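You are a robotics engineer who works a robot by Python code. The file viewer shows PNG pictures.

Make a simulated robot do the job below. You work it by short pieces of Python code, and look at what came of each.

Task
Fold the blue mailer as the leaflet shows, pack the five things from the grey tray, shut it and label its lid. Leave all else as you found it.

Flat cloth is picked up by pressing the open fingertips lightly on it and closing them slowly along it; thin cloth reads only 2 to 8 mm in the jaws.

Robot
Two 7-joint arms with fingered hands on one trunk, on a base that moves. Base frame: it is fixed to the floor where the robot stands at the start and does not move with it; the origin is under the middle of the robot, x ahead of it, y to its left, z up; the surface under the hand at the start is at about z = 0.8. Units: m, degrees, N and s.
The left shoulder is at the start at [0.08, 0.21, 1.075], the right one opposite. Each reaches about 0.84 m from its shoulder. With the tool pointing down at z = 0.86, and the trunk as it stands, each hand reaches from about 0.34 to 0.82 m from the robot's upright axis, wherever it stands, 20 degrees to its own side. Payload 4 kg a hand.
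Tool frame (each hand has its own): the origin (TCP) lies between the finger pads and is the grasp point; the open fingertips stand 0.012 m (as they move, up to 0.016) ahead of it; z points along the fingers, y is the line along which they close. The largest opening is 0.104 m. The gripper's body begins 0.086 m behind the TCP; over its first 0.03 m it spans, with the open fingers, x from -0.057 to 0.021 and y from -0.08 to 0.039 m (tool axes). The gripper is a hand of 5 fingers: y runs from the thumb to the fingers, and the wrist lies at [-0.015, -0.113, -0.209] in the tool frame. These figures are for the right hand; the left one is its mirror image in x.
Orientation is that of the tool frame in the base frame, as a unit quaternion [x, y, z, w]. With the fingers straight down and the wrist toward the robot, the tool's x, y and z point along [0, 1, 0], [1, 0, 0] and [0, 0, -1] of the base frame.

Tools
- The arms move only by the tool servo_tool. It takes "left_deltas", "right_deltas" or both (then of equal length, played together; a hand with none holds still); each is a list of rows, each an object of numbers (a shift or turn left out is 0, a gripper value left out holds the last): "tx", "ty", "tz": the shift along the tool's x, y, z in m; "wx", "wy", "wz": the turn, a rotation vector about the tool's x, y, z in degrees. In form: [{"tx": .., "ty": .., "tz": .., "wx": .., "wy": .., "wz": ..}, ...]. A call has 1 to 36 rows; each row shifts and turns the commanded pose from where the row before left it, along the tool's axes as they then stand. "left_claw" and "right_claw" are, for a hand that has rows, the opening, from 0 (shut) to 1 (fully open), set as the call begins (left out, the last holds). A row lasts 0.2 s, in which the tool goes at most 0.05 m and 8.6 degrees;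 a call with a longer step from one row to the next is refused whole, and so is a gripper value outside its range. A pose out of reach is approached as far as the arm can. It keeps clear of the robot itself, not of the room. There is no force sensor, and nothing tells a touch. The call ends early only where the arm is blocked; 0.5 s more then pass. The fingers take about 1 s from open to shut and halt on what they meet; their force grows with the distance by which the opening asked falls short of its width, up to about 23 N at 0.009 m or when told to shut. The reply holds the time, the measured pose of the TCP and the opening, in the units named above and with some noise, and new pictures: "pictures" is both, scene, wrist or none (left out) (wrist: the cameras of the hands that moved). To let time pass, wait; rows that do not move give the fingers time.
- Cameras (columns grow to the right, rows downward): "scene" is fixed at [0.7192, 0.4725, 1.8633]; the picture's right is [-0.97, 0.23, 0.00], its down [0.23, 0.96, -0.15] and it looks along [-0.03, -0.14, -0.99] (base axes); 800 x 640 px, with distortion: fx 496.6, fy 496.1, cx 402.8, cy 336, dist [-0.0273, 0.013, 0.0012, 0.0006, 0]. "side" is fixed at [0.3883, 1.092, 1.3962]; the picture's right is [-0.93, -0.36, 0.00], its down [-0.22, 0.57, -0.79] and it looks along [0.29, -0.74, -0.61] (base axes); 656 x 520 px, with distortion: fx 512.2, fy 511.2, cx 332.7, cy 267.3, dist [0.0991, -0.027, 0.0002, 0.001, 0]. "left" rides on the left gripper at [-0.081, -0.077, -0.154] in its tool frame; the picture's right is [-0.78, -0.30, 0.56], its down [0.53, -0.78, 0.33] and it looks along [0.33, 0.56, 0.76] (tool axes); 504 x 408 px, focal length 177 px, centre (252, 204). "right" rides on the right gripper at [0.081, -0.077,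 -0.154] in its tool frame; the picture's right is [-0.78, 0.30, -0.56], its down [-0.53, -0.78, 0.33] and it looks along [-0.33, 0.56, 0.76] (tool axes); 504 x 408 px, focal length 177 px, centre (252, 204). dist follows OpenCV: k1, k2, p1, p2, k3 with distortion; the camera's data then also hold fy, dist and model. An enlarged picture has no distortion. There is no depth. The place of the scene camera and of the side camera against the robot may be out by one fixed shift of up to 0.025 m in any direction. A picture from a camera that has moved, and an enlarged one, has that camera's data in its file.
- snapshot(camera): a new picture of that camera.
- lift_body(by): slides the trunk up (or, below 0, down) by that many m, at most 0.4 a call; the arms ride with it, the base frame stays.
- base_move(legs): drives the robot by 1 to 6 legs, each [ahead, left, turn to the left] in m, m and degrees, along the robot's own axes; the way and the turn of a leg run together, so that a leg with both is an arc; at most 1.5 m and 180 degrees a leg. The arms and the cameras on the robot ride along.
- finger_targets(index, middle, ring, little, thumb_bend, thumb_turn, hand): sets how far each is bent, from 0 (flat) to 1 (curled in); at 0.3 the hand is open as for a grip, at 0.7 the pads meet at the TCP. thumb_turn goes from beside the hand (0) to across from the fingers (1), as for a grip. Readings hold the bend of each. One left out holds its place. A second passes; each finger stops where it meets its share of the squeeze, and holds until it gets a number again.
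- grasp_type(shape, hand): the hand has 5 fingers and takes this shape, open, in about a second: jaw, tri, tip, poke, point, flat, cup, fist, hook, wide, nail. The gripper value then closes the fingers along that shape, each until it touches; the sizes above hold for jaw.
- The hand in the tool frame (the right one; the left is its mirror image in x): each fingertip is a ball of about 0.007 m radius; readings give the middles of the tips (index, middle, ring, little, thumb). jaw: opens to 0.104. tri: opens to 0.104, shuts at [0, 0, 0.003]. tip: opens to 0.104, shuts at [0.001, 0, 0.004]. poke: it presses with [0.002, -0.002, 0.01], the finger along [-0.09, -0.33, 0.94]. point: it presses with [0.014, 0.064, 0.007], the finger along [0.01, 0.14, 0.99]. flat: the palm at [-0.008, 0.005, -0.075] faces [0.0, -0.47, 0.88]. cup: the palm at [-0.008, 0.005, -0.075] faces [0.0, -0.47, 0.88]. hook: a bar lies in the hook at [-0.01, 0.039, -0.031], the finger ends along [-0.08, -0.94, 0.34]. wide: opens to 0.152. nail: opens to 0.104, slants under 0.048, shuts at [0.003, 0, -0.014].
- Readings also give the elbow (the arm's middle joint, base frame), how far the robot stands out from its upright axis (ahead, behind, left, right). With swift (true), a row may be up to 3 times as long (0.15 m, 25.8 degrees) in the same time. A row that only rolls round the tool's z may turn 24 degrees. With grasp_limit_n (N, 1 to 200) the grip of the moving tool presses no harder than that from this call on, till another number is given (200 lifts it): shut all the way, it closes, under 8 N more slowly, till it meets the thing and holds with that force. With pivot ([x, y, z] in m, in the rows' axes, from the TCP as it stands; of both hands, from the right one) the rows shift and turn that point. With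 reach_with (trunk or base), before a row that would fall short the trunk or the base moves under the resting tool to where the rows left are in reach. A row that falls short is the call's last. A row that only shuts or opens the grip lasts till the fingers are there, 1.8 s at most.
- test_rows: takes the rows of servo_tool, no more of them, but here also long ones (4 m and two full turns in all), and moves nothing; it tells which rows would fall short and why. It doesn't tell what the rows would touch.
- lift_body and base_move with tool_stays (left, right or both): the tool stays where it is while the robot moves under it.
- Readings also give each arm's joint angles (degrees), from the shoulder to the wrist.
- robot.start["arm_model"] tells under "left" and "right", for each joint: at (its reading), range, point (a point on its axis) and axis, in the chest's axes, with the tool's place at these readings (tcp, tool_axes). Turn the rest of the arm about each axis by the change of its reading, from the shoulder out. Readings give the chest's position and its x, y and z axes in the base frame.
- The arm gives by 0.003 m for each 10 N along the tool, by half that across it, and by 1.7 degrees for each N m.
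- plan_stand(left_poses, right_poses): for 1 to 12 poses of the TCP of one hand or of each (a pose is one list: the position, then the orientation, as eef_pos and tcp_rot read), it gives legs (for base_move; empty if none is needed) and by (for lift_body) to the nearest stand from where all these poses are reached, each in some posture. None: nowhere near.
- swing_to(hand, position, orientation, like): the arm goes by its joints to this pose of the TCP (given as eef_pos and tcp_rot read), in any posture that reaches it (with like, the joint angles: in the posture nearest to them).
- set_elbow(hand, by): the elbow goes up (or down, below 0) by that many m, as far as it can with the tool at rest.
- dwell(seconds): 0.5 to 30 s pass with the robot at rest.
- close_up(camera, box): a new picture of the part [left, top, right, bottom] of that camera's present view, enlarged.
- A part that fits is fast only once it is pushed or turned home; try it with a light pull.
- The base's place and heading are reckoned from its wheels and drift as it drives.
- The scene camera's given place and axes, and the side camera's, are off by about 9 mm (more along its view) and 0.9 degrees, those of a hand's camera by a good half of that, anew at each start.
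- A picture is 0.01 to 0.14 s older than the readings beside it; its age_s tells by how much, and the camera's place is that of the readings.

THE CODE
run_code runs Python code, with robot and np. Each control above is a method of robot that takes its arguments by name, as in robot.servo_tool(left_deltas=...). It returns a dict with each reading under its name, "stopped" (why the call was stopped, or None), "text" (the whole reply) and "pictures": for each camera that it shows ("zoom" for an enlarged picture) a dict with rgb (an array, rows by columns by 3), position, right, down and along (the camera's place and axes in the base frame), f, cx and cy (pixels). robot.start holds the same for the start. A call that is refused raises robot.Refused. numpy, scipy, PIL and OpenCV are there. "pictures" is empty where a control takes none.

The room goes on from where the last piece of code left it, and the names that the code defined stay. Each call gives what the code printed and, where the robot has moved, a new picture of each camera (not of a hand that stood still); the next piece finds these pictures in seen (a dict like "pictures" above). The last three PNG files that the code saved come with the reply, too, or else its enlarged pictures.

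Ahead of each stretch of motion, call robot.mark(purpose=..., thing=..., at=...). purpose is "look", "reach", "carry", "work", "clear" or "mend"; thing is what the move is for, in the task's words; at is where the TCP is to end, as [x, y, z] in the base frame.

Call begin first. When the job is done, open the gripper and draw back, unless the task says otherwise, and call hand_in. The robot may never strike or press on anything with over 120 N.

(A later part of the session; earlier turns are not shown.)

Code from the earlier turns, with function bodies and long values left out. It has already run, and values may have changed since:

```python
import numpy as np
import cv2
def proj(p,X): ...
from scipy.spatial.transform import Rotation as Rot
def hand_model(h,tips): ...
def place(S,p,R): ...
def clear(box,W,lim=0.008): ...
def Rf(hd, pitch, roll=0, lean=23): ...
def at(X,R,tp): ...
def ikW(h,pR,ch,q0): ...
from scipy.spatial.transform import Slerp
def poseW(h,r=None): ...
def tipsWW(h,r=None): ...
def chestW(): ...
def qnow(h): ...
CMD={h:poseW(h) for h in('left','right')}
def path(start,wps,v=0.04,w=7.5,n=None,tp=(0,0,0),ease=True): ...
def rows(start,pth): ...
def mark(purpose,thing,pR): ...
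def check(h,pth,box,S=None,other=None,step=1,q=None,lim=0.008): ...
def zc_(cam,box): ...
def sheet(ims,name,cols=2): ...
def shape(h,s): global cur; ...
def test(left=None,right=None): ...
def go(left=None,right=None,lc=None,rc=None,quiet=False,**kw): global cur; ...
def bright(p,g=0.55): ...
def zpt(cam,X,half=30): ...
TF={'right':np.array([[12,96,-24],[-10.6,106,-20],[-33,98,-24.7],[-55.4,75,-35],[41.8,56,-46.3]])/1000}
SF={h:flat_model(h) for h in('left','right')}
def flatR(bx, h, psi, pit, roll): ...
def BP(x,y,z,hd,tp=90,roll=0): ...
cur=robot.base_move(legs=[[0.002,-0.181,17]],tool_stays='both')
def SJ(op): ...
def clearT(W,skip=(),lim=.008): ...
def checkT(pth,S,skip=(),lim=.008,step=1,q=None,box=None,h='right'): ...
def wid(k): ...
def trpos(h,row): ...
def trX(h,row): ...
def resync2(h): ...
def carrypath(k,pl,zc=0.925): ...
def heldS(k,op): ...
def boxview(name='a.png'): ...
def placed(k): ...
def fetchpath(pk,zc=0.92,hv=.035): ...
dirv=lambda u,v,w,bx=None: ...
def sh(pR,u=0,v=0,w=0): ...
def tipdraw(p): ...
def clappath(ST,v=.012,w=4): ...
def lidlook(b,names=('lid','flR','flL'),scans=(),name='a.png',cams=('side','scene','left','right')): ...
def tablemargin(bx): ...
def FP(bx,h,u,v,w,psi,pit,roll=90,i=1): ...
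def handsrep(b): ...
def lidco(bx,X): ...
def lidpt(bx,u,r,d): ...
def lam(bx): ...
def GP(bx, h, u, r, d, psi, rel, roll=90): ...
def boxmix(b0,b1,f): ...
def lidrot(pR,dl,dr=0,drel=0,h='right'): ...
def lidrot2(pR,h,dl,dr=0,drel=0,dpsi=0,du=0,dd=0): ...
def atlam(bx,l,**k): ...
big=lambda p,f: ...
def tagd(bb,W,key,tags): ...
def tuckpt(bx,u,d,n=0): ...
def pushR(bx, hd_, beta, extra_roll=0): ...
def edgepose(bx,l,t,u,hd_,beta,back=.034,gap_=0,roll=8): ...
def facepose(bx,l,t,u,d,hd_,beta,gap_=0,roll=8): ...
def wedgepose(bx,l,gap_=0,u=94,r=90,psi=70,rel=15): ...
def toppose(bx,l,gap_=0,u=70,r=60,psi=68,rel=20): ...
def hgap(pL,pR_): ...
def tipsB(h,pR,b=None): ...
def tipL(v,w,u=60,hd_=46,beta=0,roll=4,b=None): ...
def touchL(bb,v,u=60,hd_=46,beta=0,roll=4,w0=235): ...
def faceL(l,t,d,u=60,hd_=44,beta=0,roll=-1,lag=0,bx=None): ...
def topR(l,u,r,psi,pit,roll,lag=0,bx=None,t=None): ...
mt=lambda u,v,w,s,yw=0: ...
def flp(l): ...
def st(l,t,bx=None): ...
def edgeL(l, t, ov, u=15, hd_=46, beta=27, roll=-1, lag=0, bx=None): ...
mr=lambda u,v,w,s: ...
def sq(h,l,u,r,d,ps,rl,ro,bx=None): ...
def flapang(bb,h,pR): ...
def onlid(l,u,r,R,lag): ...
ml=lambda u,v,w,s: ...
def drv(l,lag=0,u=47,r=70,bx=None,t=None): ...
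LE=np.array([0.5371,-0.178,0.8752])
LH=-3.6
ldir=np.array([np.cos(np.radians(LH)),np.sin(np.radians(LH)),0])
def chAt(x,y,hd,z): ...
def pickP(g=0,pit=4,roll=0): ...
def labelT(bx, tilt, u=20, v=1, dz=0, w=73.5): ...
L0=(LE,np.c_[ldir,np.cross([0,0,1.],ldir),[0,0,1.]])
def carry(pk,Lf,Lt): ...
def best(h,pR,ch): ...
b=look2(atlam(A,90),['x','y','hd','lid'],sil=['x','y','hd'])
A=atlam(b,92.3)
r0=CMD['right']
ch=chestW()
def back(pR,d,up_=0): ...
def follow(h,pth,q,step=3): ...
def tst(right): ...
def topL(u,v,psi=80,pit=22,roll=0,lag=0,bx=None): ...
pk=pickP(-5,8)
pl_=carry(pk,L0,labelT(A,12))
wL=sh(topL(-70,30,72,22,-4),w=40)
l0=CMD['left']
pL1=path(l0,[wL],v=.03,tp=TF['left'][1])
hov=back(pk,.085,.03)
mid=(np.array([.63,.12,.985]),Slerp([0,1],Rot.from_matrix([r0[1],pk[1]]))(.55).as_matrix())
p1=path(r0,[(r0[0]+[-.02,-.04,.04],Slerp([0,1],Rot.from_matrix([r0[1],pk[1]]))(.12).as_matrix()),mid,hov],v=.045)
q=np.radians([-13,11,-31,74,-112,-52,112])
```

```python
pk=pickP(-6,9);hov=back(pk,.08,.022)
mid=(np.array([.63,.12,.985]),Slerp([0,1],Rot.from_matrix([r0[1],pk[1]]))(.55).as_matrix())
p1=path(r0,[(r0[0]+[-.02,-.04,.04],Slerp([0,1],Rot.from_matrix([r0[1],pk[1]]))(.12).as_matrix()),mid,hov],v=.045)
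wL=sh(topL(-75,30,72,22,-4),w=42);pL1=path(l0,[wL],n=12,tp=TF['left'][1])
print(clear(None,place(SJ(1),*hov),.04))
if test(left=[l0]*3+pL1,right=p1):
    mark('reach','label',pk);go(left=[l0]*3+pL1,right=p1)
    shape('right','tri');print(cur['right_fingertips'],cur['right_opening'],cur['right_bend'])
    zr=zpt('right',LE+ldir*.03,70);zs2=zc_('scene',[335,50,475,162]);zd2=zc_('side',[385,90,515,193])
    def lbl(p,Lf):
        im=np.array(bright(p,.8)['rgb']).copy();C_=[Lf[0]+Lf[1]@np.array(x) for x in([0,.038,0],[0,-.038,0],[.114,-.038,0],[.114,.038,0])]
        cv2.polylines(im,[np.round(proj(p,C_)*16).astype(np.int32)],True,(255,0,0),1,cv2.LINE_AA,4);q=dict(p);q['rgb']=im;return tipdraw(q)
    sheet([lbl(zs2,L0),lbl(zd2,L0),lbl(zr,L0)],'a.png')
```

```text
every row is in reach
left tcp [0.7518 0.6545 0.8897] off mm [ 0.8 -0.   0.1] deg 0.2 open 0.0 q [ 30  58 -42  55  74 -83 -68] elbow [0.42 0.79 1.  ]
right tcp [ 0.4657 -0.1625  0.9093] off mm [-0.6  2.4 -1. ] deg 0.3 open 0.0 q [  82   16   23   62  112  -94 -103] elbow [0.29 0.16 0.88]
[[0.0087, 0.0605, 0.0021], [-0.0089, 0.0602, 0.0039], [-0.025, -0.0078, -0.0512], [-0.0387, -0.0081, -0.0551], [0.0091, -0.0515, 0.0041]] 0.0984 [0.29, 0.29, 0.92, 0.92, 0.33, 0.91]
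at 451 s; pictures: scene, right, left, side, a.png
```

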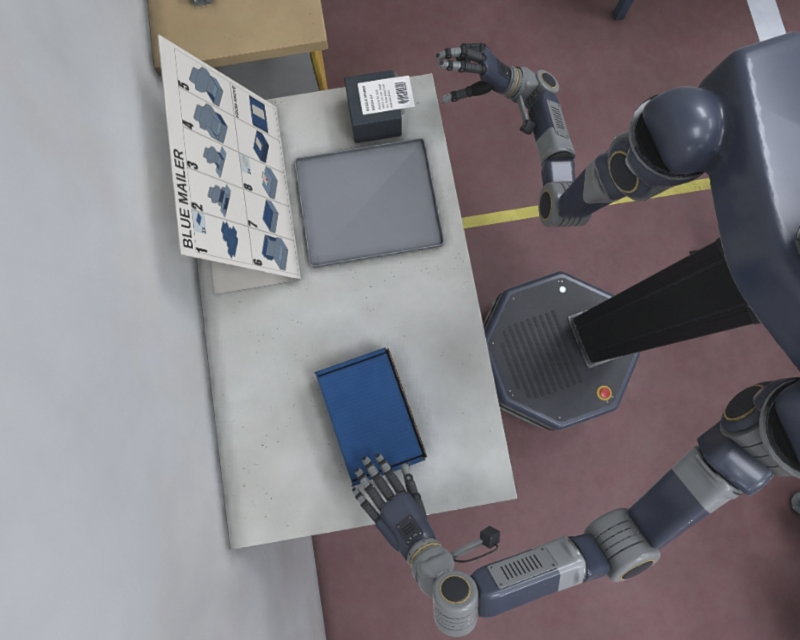

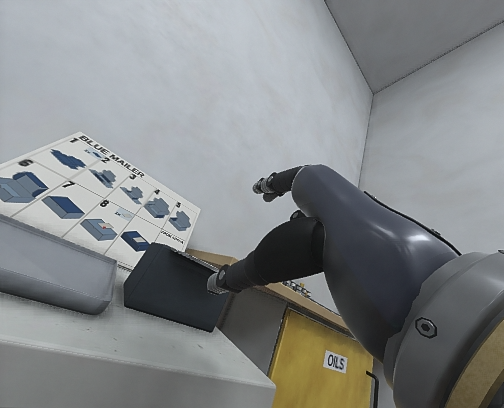

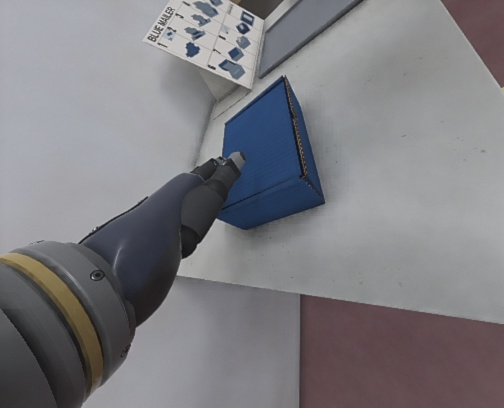

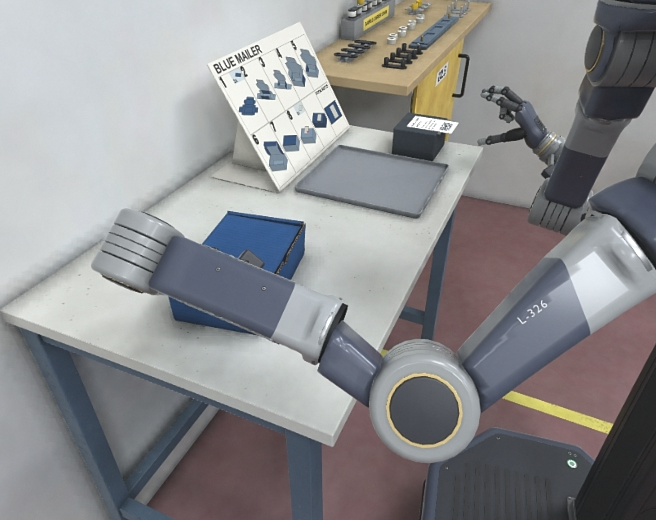

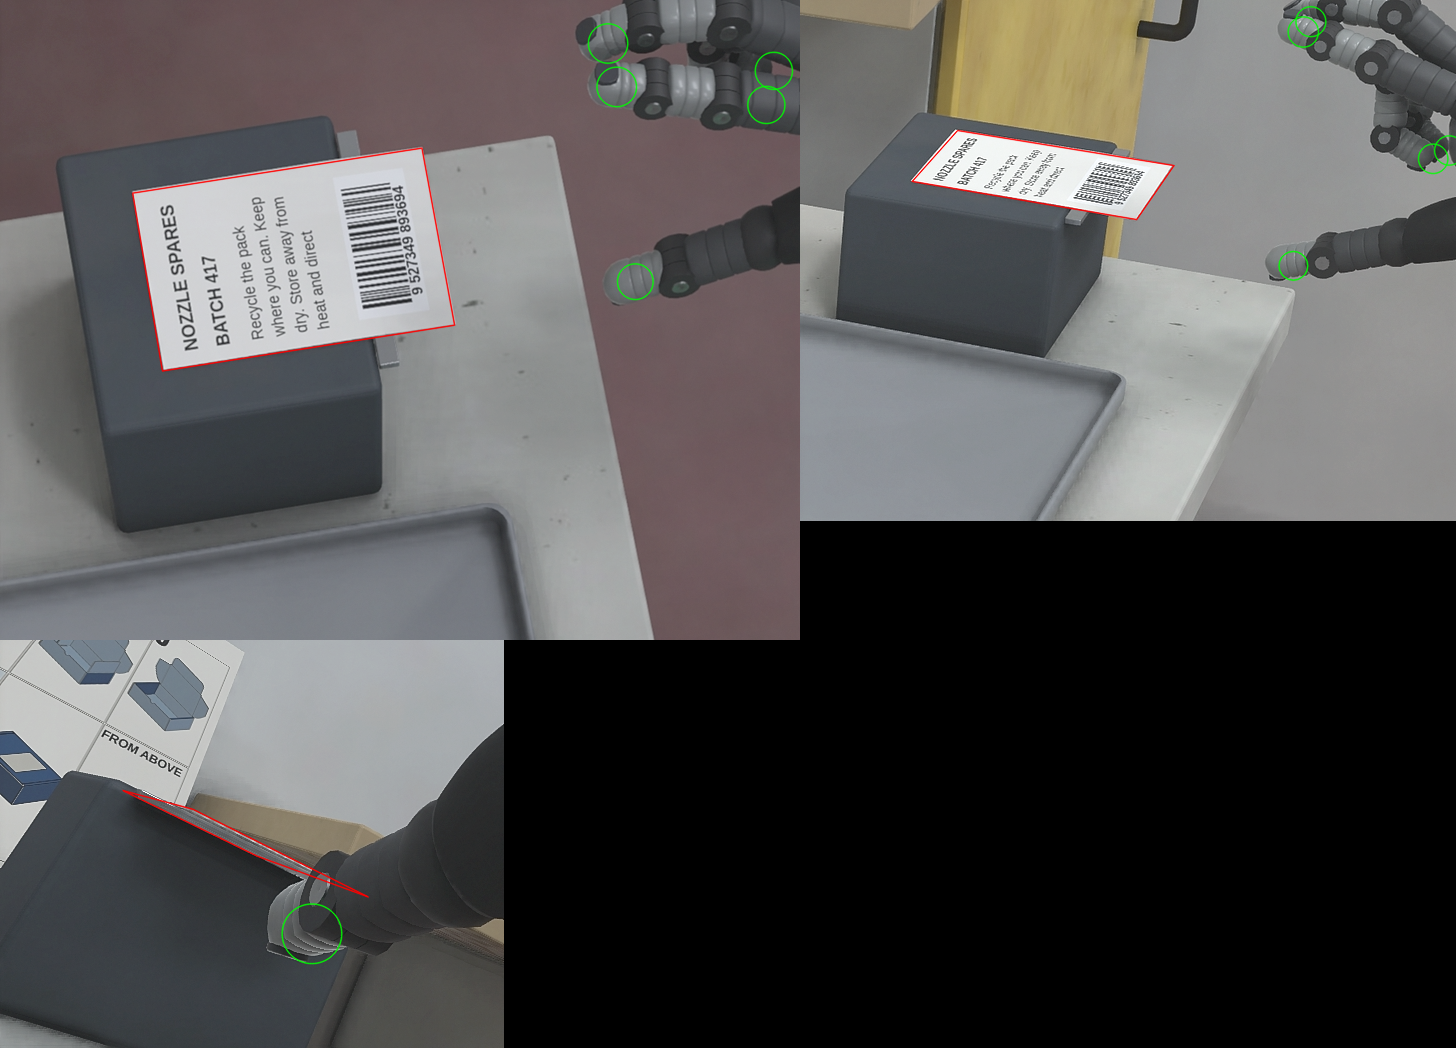

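```python
pk=at(LE+ldir*.0105,Rf(LH-6,9-23,0),[0,0,.004])
p=path(CMD['right'],[back(pk,.045,.001),pk],v=[.012,.010]);print(len(p))
mark('reach','label',pk);go(right=p,rc=.3)
print(cur['right_fingertips'],[np.round((X-LE)@L0[1]*1000,1).tolist() for X in tipsWW('right')])
zr=zpt('right',LE+ldir*.02,70);zs2=zc_('scene',[365,60,455,132]);zd2=zc_('side',[410,95,490,158])
sheet([lbl(zs2,L0),lbl(zd2,L0),lbl(zr,L0),bright(zr,.6)],'a.png')
```

```text
10
right tcp [ 0.5422 -0.1759  0.8749] off mm [-1.5  2.1 -0.9] deg 0.4 open 0.0314 q [  74   21   21   49  113  -89 -115] elbow [0.31 0.14 0.89]
[[0.0077, 0.0216, 0.0034], [-0.0088, 0.0216, 0.0037], [-0.0253, -0.0073, -0.0547], [-0.0359, -0.0078, -0.0622], [0.0002, -0.0231, 0.0032]] [[12.3, 9.3, 20.6], [11.0, -7.1, 20.5], [-52.5, -17.2, 0.7], [-61.0, -27.0, 1.3], [4.7, 2.7, -23.6]]
at 454 s; pictures: scene, right, side, a.png
```

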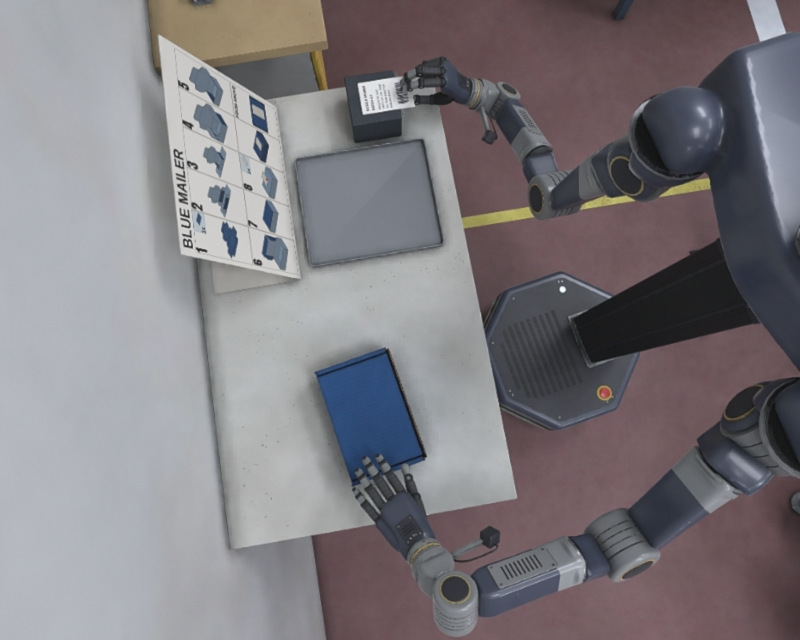

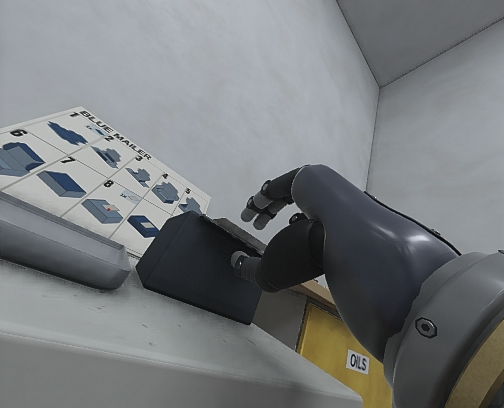

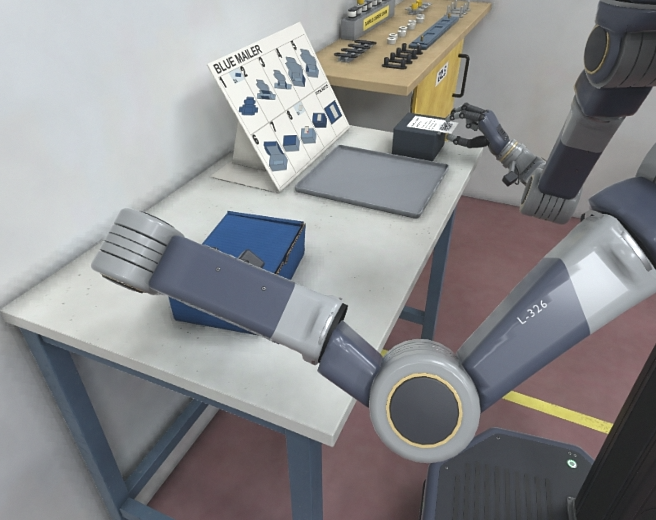

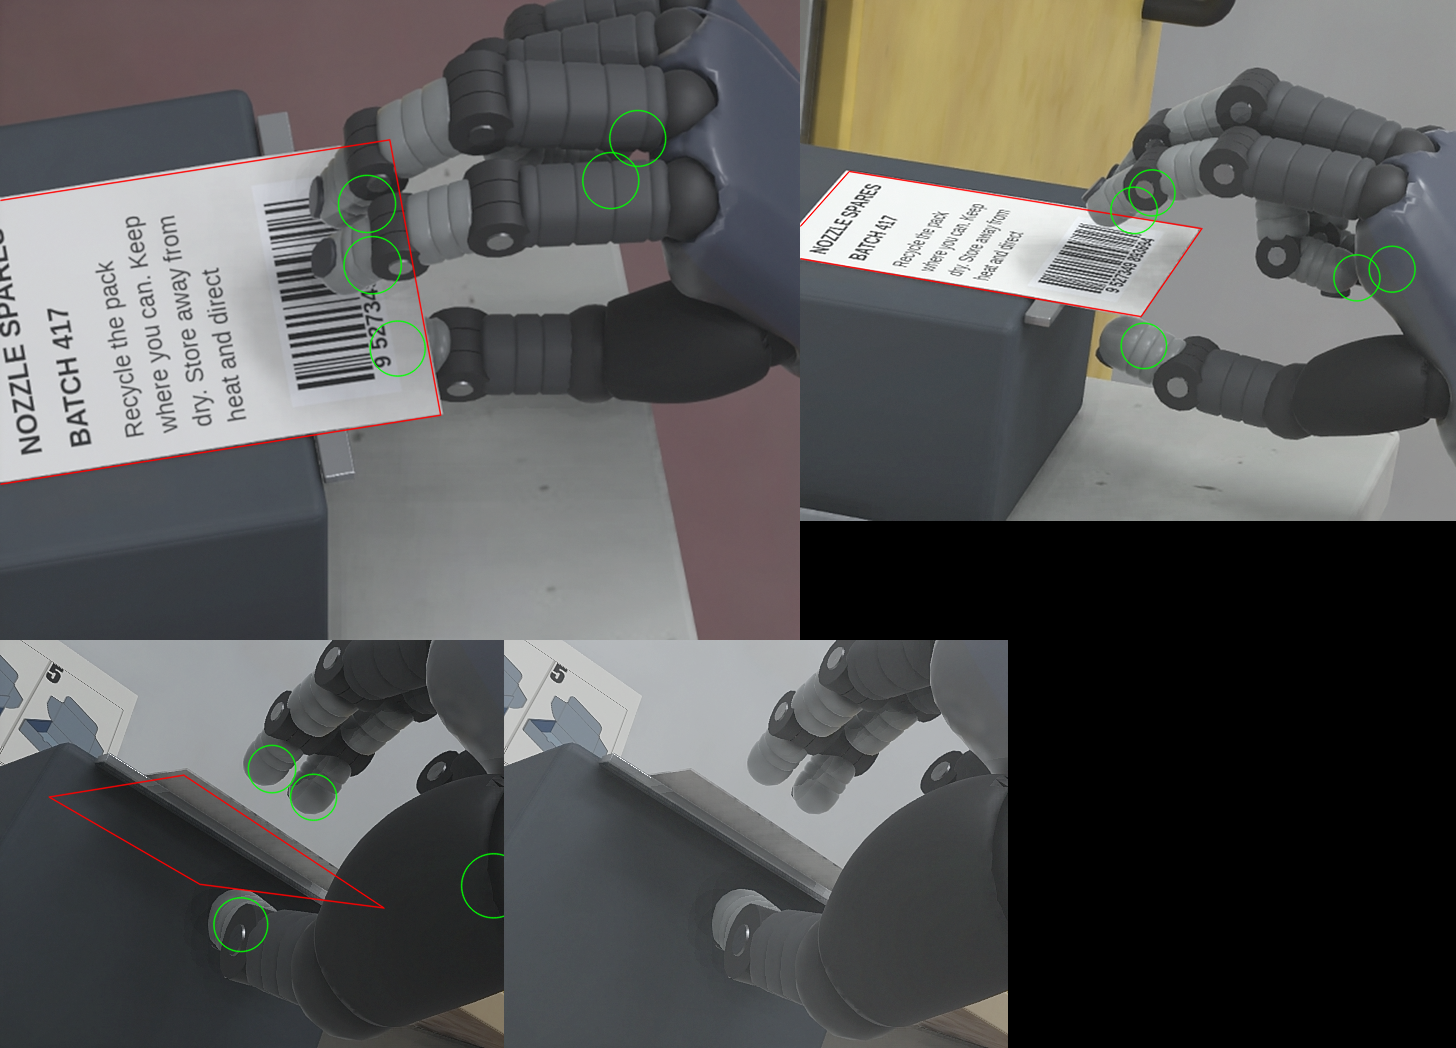

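```python
mark('reach','label',pk);go(right=[CMD['right']],rc=0,grasp_limit_n=14)
print(cur['right_fingertips'],cur['right_bend'],[np.round((X-LE)@L0[1]*1000,1).tolist() for X in tipsWW('right')])
zr=zpt('right',LE+ldir*.02,70);zs2=zc_('scene',[345,55,455,143]);zd2=zc_('side',[395,95,490,170])
sheet([lbl(zs2,L0),lbl(zd2,L0),lbl(zr,L0),bright(zr,.6)],'a.png')
```

```text
right tcp [ 0.5432 -0.1771  0.8742] off mm [-0.5  0.9 -1.6] deg 0.3 open 0.0 q [  74   21   22   49  113  -89 -115] elbow [0.31 0.13 0.89]
[[0.0085, 0.0066, 0.0034], [-0.009, 0.0071, 0.0039], [-0.0253, -0.0073, -0.0547], [-0.0359, -0.0078, -0.0622], [0.0005, -0.0064, 0.0023]] [0.7, 0.7, 0.95, 0.96, 0.7, 1.0] [[11.3, 9.3, 5.0], [10.1, -8.2, 5.4], [-51.4, -18.3, 0.2], [-59.9, -28.1, 0.9], [7.4, 1.6, -7.7]]
at 455 s; pictures: scene, right, side, a.png
```

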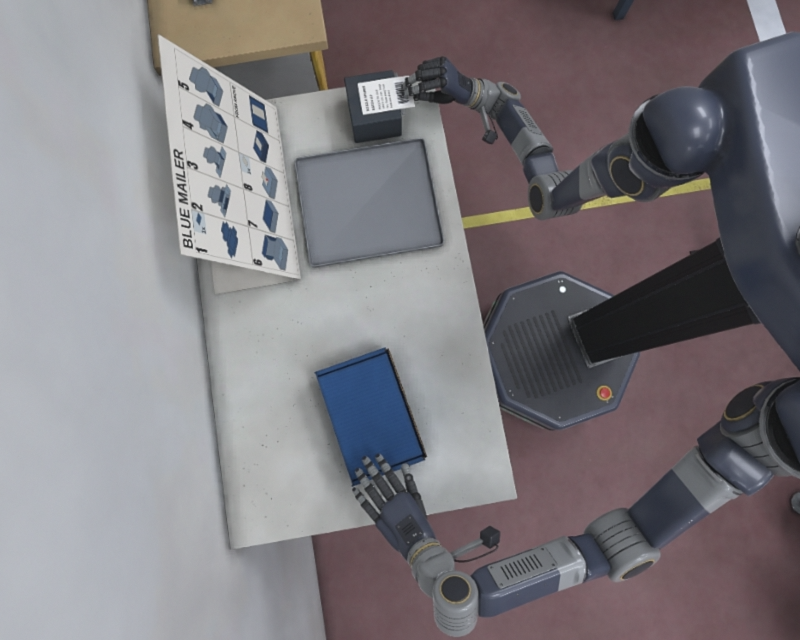

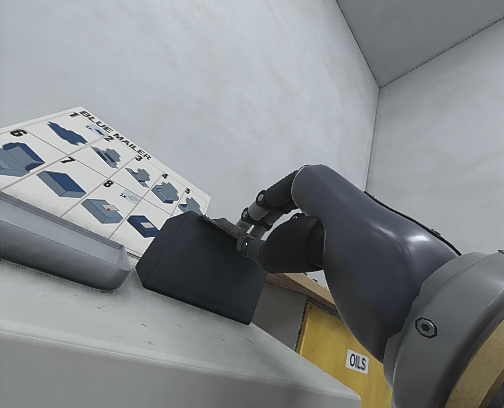

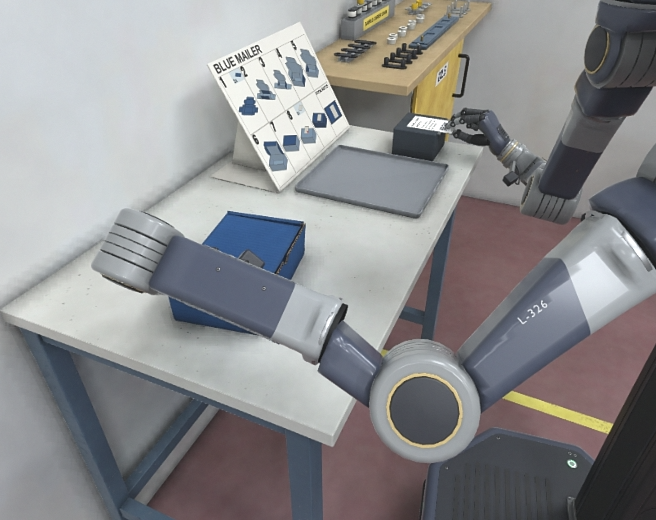

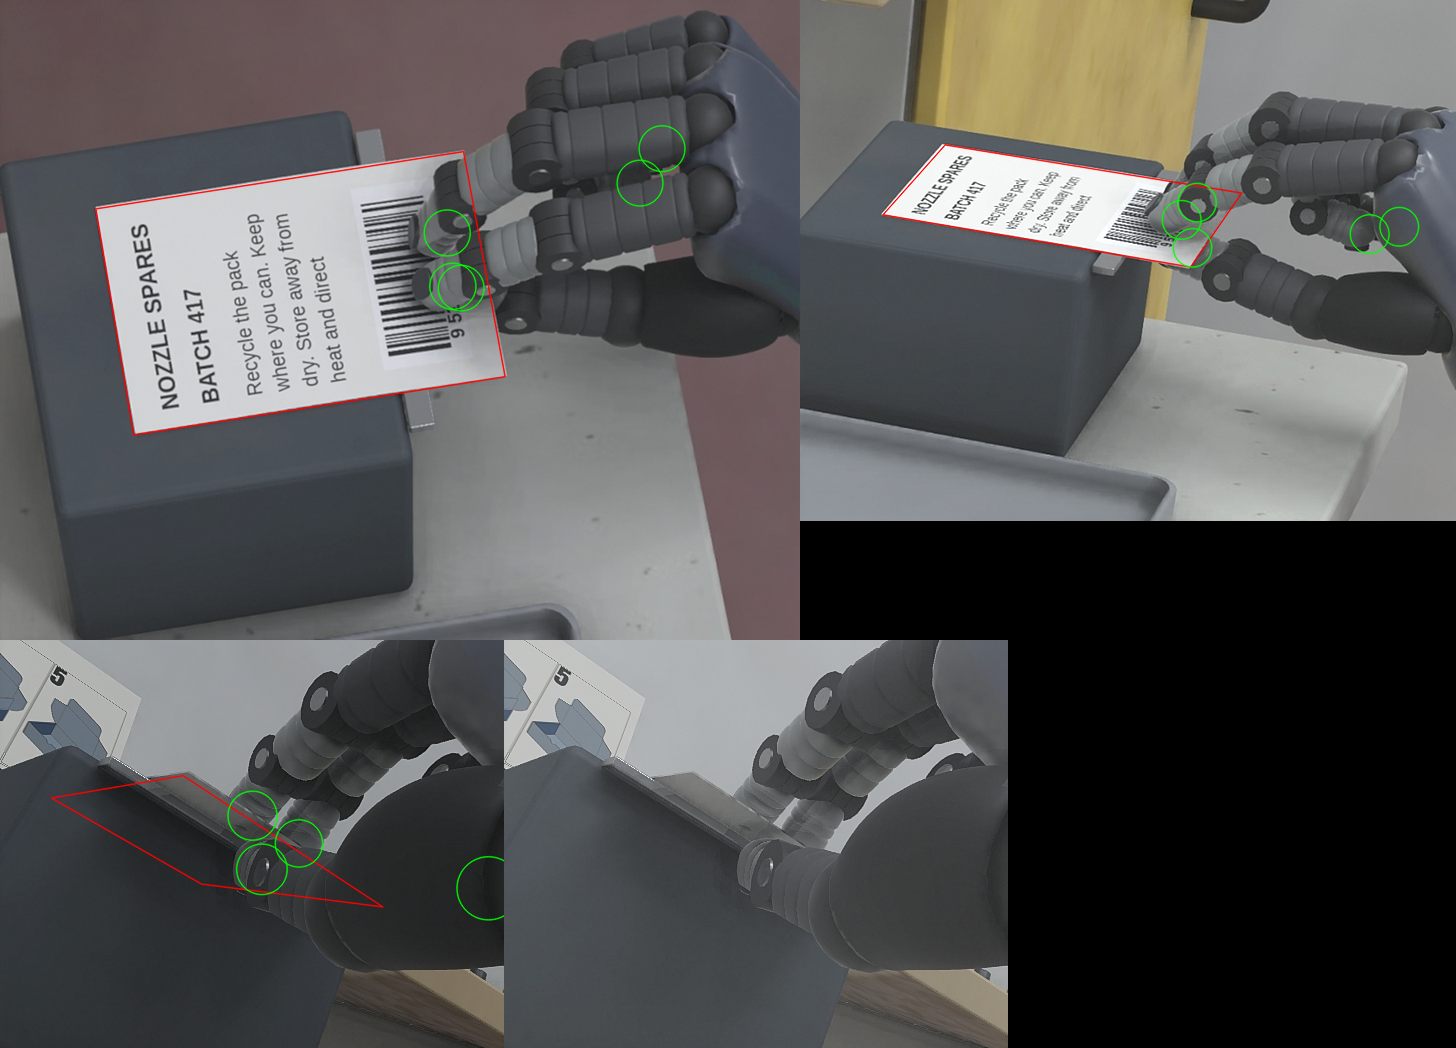

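```python
q1=(pk[0]-ldir*.020+[0,0,.008],pk[1])
mark('work','label',q1);go(right=path(CMD['right'],[q1],v=.005))
print(cur['right_fingertips'])
L1=(LE-ldir*.020+[0,0,.008],L0[1])
zr=zpt('right',LE+ldir*.02,70);zs2=zc_('scene',[345,55,455,143]);zd2=zc_('side',[395,95,490,170])
sheet([lbl(zs2,L1),lbl(zd2,L1),lbl(zr,L1),bright(zr,.6)],'a.png')
```

```text
right tcp [ 0.5239 -0.1755  0.8832] off mm [ 0.2  1.2 -0.6] deg 0.4 open 0.0 q [  76   20   22   52  112  -90 -112] elbow [0.3  0.14 0.88]
[[0.008, 0.0055, 0.0042], [-0.0089, 0.0042, 0.0044], [-0.0251, -0.006, -0.0642], [-0.0373, -0.0061, -0.0701], [0.0006, -0.005, 0.0013]]
at 457 s; pictures: scene, right, side, a.png
```

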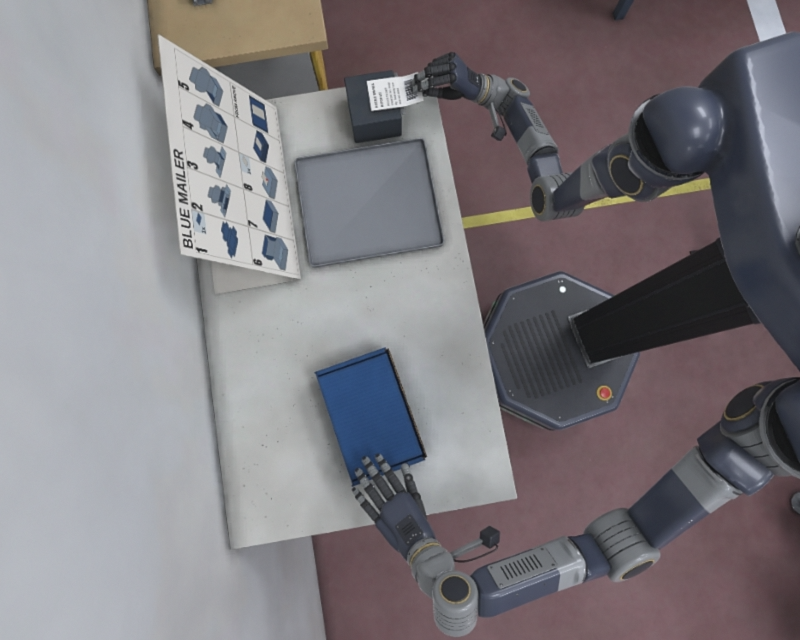

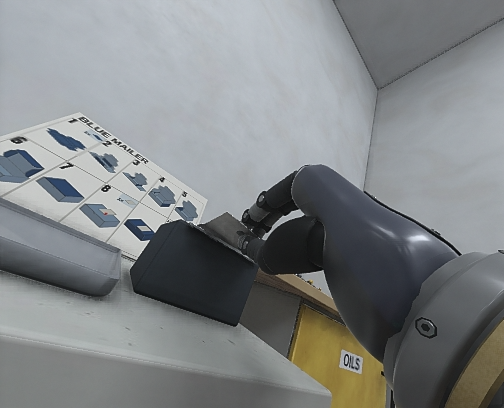

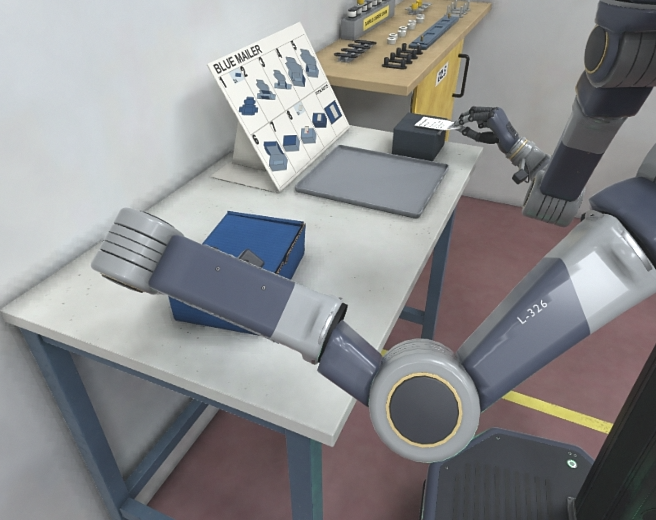

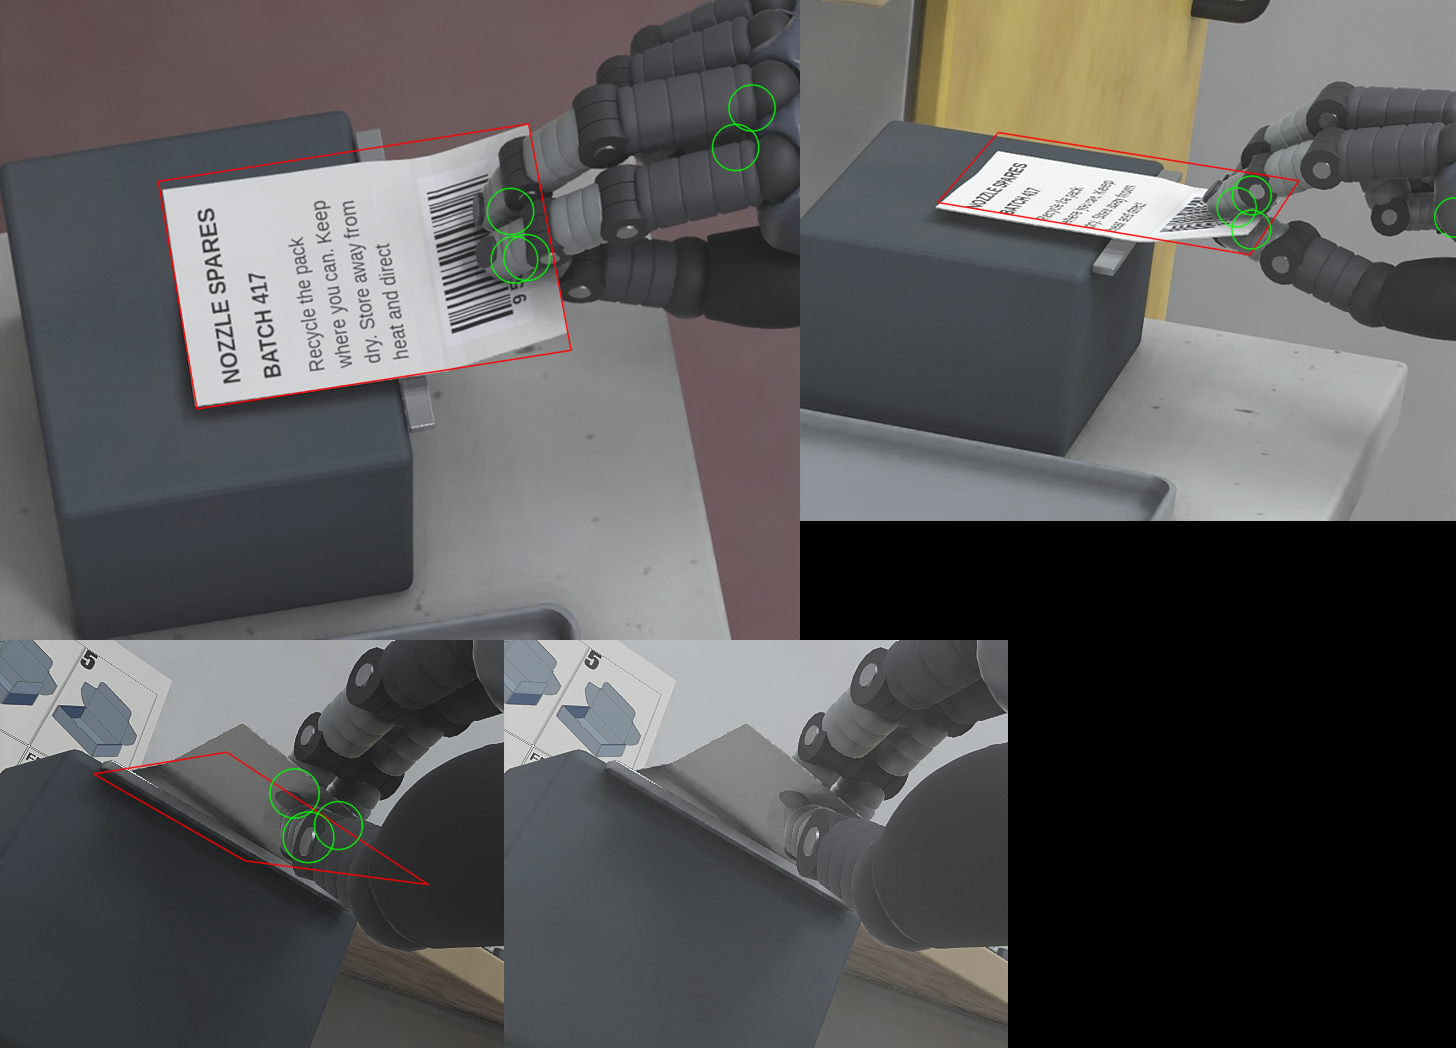

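```python
q2=(pk[0]-ldir*.035+[0,.015,.075],pk[1])
mark('carry','label',q2);go(right=path(CMD['right'],[(pk[0]-ldir*.03+[0,0,.035],pk[1]),q2],v=[.012,.02]),grasp_limit_n=6)
print(cur['right_fingertips'])
c_=poseW('right')[0]+ldir*.03
zr=zpt('right',c_+[0,0,-.02],90);zs2=zpt('scene',c_,55);zd2=zpt('side',c_,48)
sheet([zs2,zd2,bright(zr,.6)],'a.png')
```

```text
right tcp [ 0.5083 -0.1609  0.9502] off mm [-0.5 -0.1 -0.6] deg 0.2 open 0.0 q [ 74  14  23  72 114 -84 -99] elbow [0.3  0.17 0.88]
[[0.0092, 0.0062, 0.0043], [-0.0089, 0.0042, 0.0044], [-0.0251, -0.0052, -0.066], [-0.0373, -0.0061, -0.0701], [0.0001, -0.0082, 0.0033]]
at 459 s; pictures: scene, right, side, a.png
```

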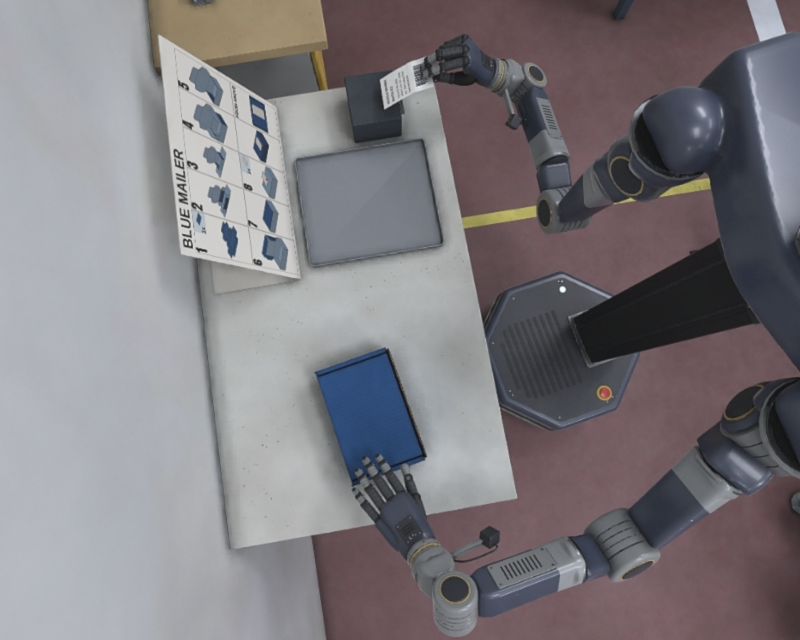

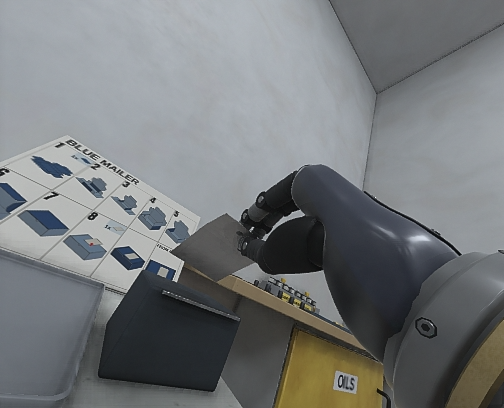

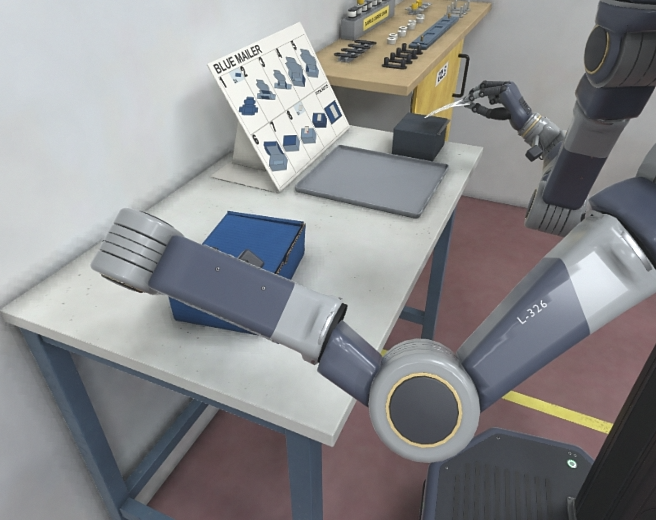

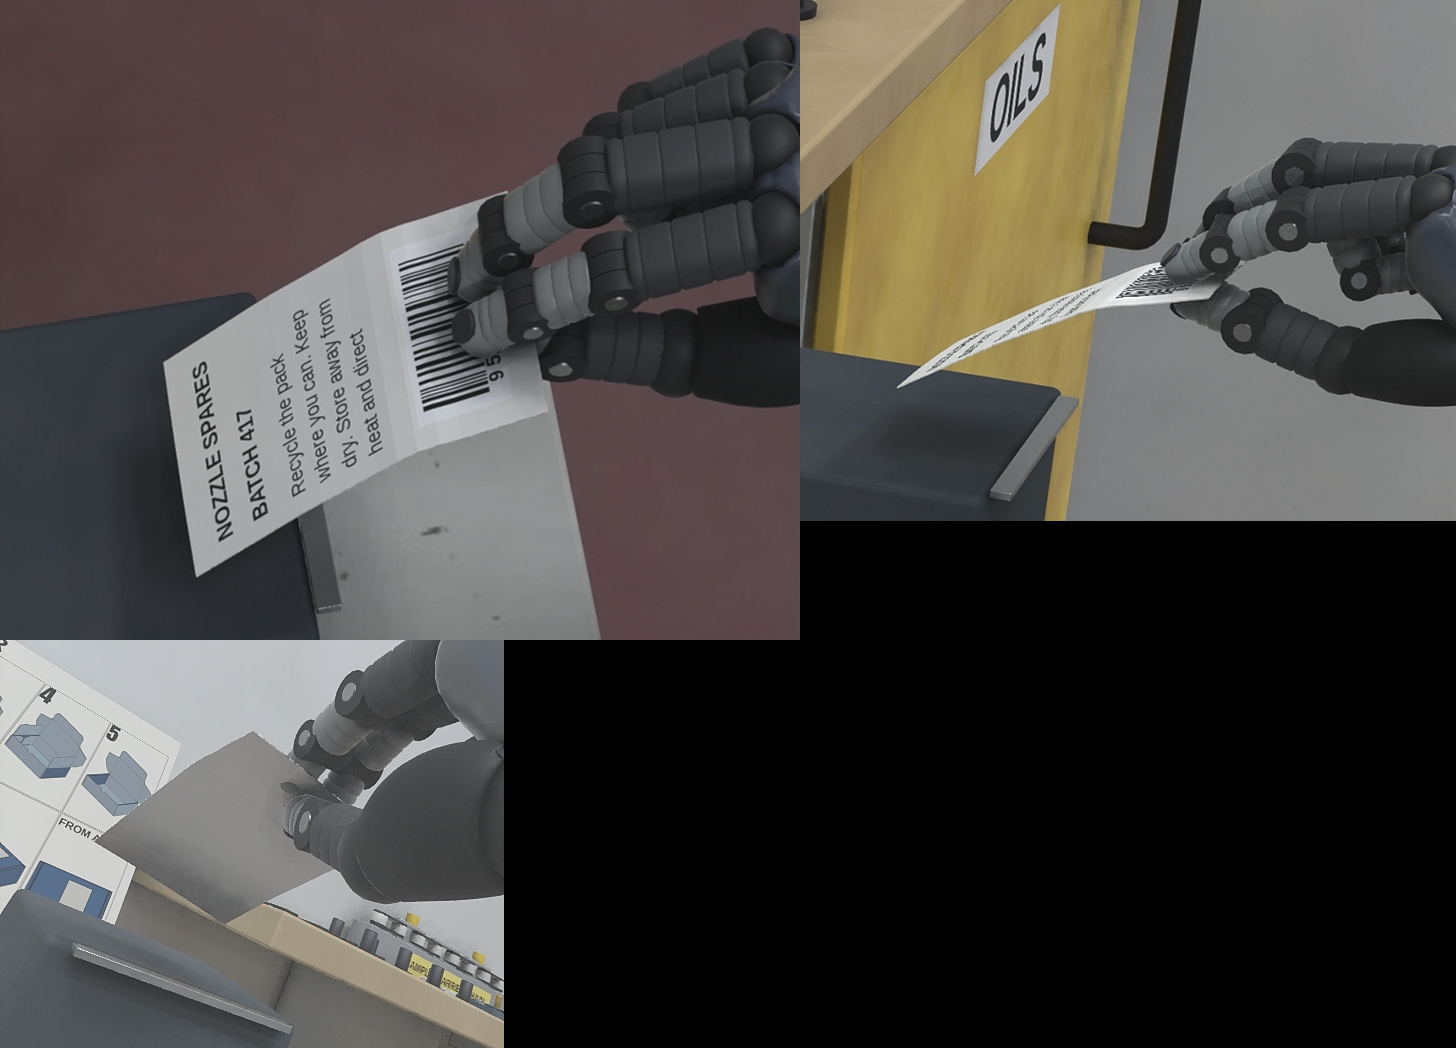

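```python
from scipy.optimize import least_squares
def labpts(x):
    # near-edge middle, yaw, pitch, roll (deg), two bends; returns [near,h1,h2,far] x [left,right]
    R=Rot.from_euler('ZYX',x[3:6],degrees=True).as_matrix();P=np.array(x[:3]);o=[];a=0
    for k in range(4):
        o.append([P+R[:,1]*.038,P-R[:,1]*.038])
        if k<3:
            a+=[0,x[6],x[7]][k];P=P+R@np.array([np.cos(np.radians(a)),0,-np.sin(np.radians(a))])*.038
    return np.array(o)
OB=[(zs2,0,1,506,191),(zs2,0,0,548,411),(zs2,1,1,383,232),(zs2,1,0,417,452),(zs2,3,1,164,362),(zs2,3,0,197,577),(zd2,3,0,98,387),(zd2,1,0,298,309),(zd2,0,0,408,299),(zr,0,0,254,91),(zr,3,0,97,201),(zr,3,1,228,283)]
def res(x):
    P=labpts(x);r=[]
    for p,i,j,u,v in OB:
        X=P[i,j]-(x[8:11] if p is zr else 0);r+=list((proj(p,[X])[0]-[u,v])*((X-p['position'])@p['along'])/p['f']*1000)
    return np.r_[r,(x[8:11]-[.005,0,0])*300,(x[7]-4)*.2]
s_=least_squares(res,np.r_[poseW('right')[0]-ldir*.008,-3,13,8,22,4,.005,0,0]);x=s_.x;print(np.round(x,4),np.round(res(x),1))
pW,RW=poseW('right');LT=(labpts(x)-x[8:11]-pW)@RW;print(np.round(LT*1000,1))
Rl=RW.T@Rot.from_euler('ZYX',x[3:6],degrees=True).as_matrix();print(np.round(Rl,3))
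def ldraw(p,P,col=(255,0,0)):
    im=np.array(p['rgb'] if isinstance(p,dict) else p).copy()
    for k in range(3): cv2.polylines(im,[np.round(proj(p,[P[k,0],P[k,1],P[k+1,1],P[k+1,0]])*16).astype(np.int32)],True,col,1,cv2.LINE_AA,4)
    q=dict(p);q['rgb']=im;return q
sheet([ldraw(zs2,labpts(x)),ldraw(zd2,labpts(x)),ldraw(bright(zr,.6),labpts(x)-x[8:11])],'a.png')
```

```text
[ 0.5023 -0.1605  0.9514 -4.0286 13.6828  6.0098 14.3354  4.3856  0.003   0.0008 -0.0005] [ 0.6  0.2 -0.3  0.7 -0.8  0.2 -0.1  0.4 -0.1 -0.4 -0.8 -0.3  0.5  0.2  0.3 -0.3  0.8 -0.2  0.8 -0.4 -0.3  0.3 -0.4  0.  -0.6  0.2 -0.1  0.1]
[[[ 35.8   3.6 -12.2]
  [-39.6  -3.   -5.7]]

 [[ 39.3   0.5  25.5]
  [-36.1  -6.1  32. ]]

 [[ 43.5 -11.9  61.2]
  [-32.  -18.5  67.7]]

 [[ 47.8 -26.9  95.9]
  [-27.7 -33.5 102.3]]]
[[ 0.092  0.993 -0.08 ]
 [-0.082  0.087  0.993]
 [ 0.992 -0.085  0.089]]
at 459 s; pictures: a.png
```

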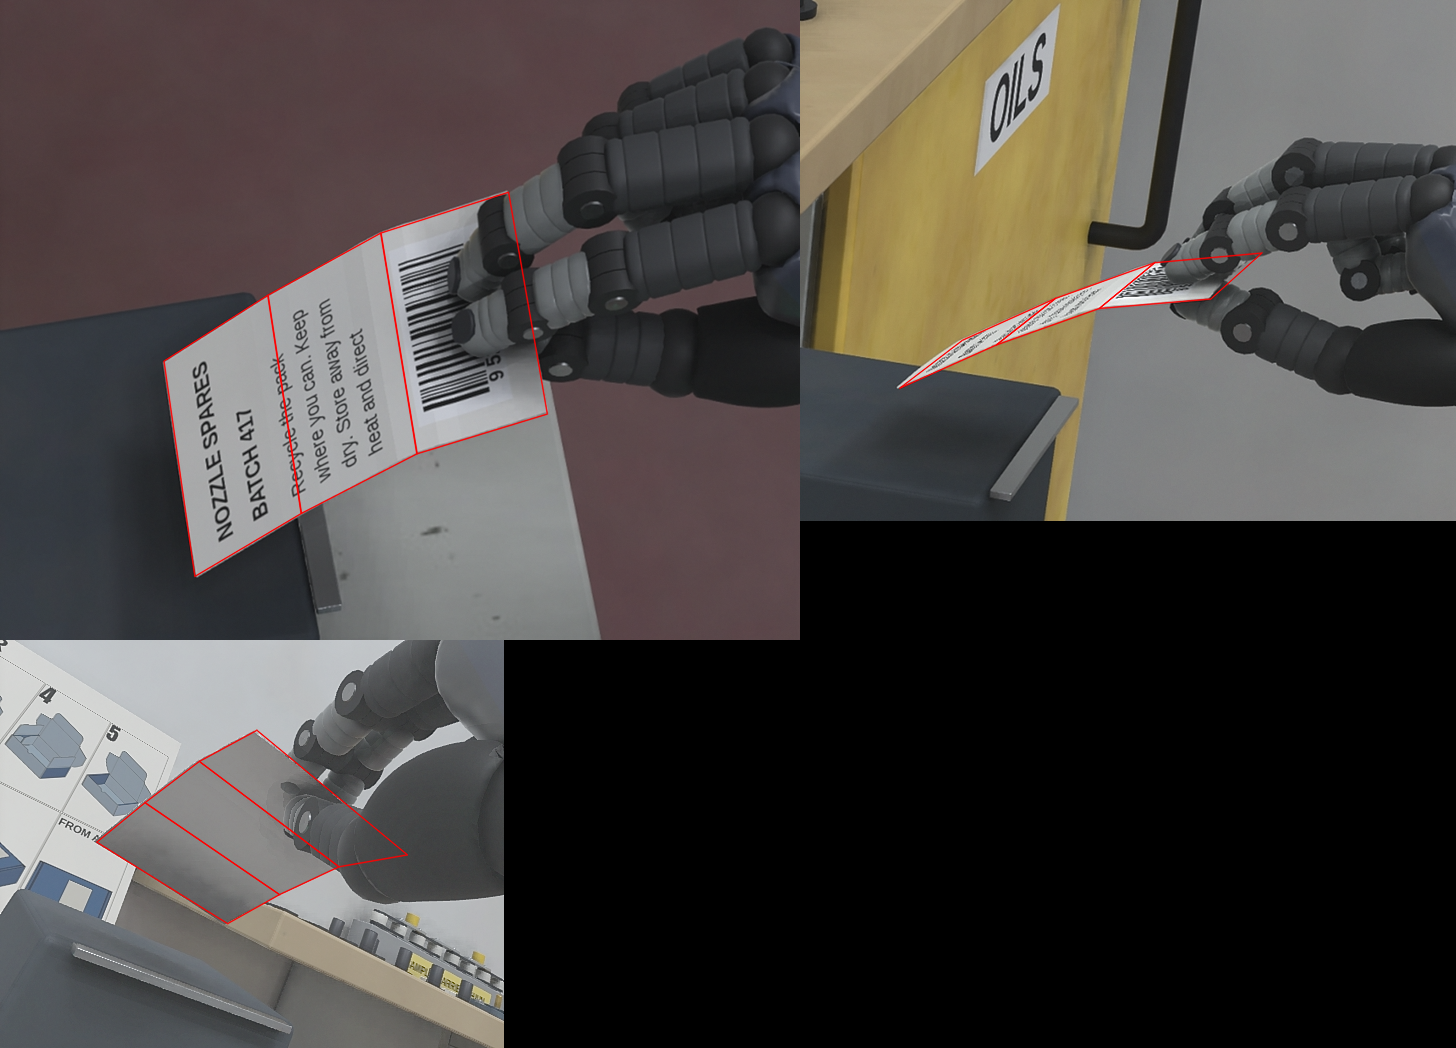

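```python
nT=LT[0].mean(0)
def lidW(u,v,up_=0,bx=None):
    bx=bx or A;r=(bx.B(lidpt(bx,0,0,0))[1]-v)/np.sin(np.radians(lam(bx)));return lidpt(bx,u,r,-1.5)+[0,0,up_/1000]
def layP(a,up_=0,u=20,v=1,bx=None,dyaw=0):
    bx=bx or A;F_=lidW(u,v+57,up_,bx);R0=Rot.from_euler('Z',bx.hd+dyaw,degrees=True).as_matrix()
    N_=F_-sum(R0@np.array([np.cos(np.radians(t)),0,-np.sin(np.radians(t))])*.038 for t in a)
    R=R0@Rot.from_euler('Y',a[0],degrees=True).as_matrix()@Rl.T;return (N_-R@nT,R)
print(A.B(lidW(20,58)),A.B(lidW(20,-56)))
hv=layP((22,35.5,39.5),18);t0=layP((22,35.5,39.5),0);t1=layP((27,14,7))
for p in(hv,t0,t1): print(np.round(A.B(p[0]),1),'toolpitch',round(np.degrees(np.arcsin(-p[1][2,2])),1))
via=BP(.67,.17,1.05,8,48)
p2=path(CMD['right'],[via,(hv[0]+[-.005,-.04,.05],Slerp([0,1],Rot.from_matrix([via[1],hv[1]]))(.75).as_matrix()),hv],v=[.04,.035,.02]);print(len(p2))
ST_=hand_model('right',np.array(cur['right_fingertips']))
LS=np.c_[LT.reshape(-1,3),np.full(8,.001),np.full(8,8)]
q=checkT(p2,np.vstack([ST_,LS]),lim=.03,step=2);check('right',[t0,t1],A,ST_,q=q,lim=.03);test(right=p2+[t0,t1])
```

```text
[20.     57.9398 73.2554] [ 20.     -56.0602  68.6767]
[ 18.9 -29.  148.7] toolpitch 16.8
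[ 18.9 -29.  130.7] toolpitch 16.8
[ 18.9 -42.3 100.5] toolpitch 21.8
22
0 [ 71  11  23  78 112 -81 -96]   | itip-disp:22.2 
2 [ 64   3  20  99 104 -71 -84]   |  
4 [ 57   0  16 114  90 -64 -70]   |  
6 [ 49   1  10 125  70 -61 -51]   |  
8 [ 41   7   1 130  47 -65 -31]   |  
10 [ 30  10  -7 131  28 -63 -17]   |  
12 [ 17   5 -16 128   3 -46  -3]   |  
14 [  6   5 -22 118 -29 -34  23]   |  
16 [ -4   8 -24 106 -64 -32  55]   |  
18 [ -8  11 -26  95 -90 -35  80]   |  
20 [  -9   13  -31   83 -108  -42  100]  itip-lid:22.9 |  
21 [  -9   13  -32   80 -111  -44  104]  itip-lid:16.0 itip-B:24.0 |  
0 [  -8   13  -34   77 -114  -46  108]   
1 [  -8   10  -34   78 -110  -45  105]  thumb-F:14.5 thumb-lid:14.5 thumb-tuck:18.2 wrist-table:23.4 itip-lid:26.9 middle-lid:27.1 
every row is in reach
at 459 s; pictures: scene, side
```

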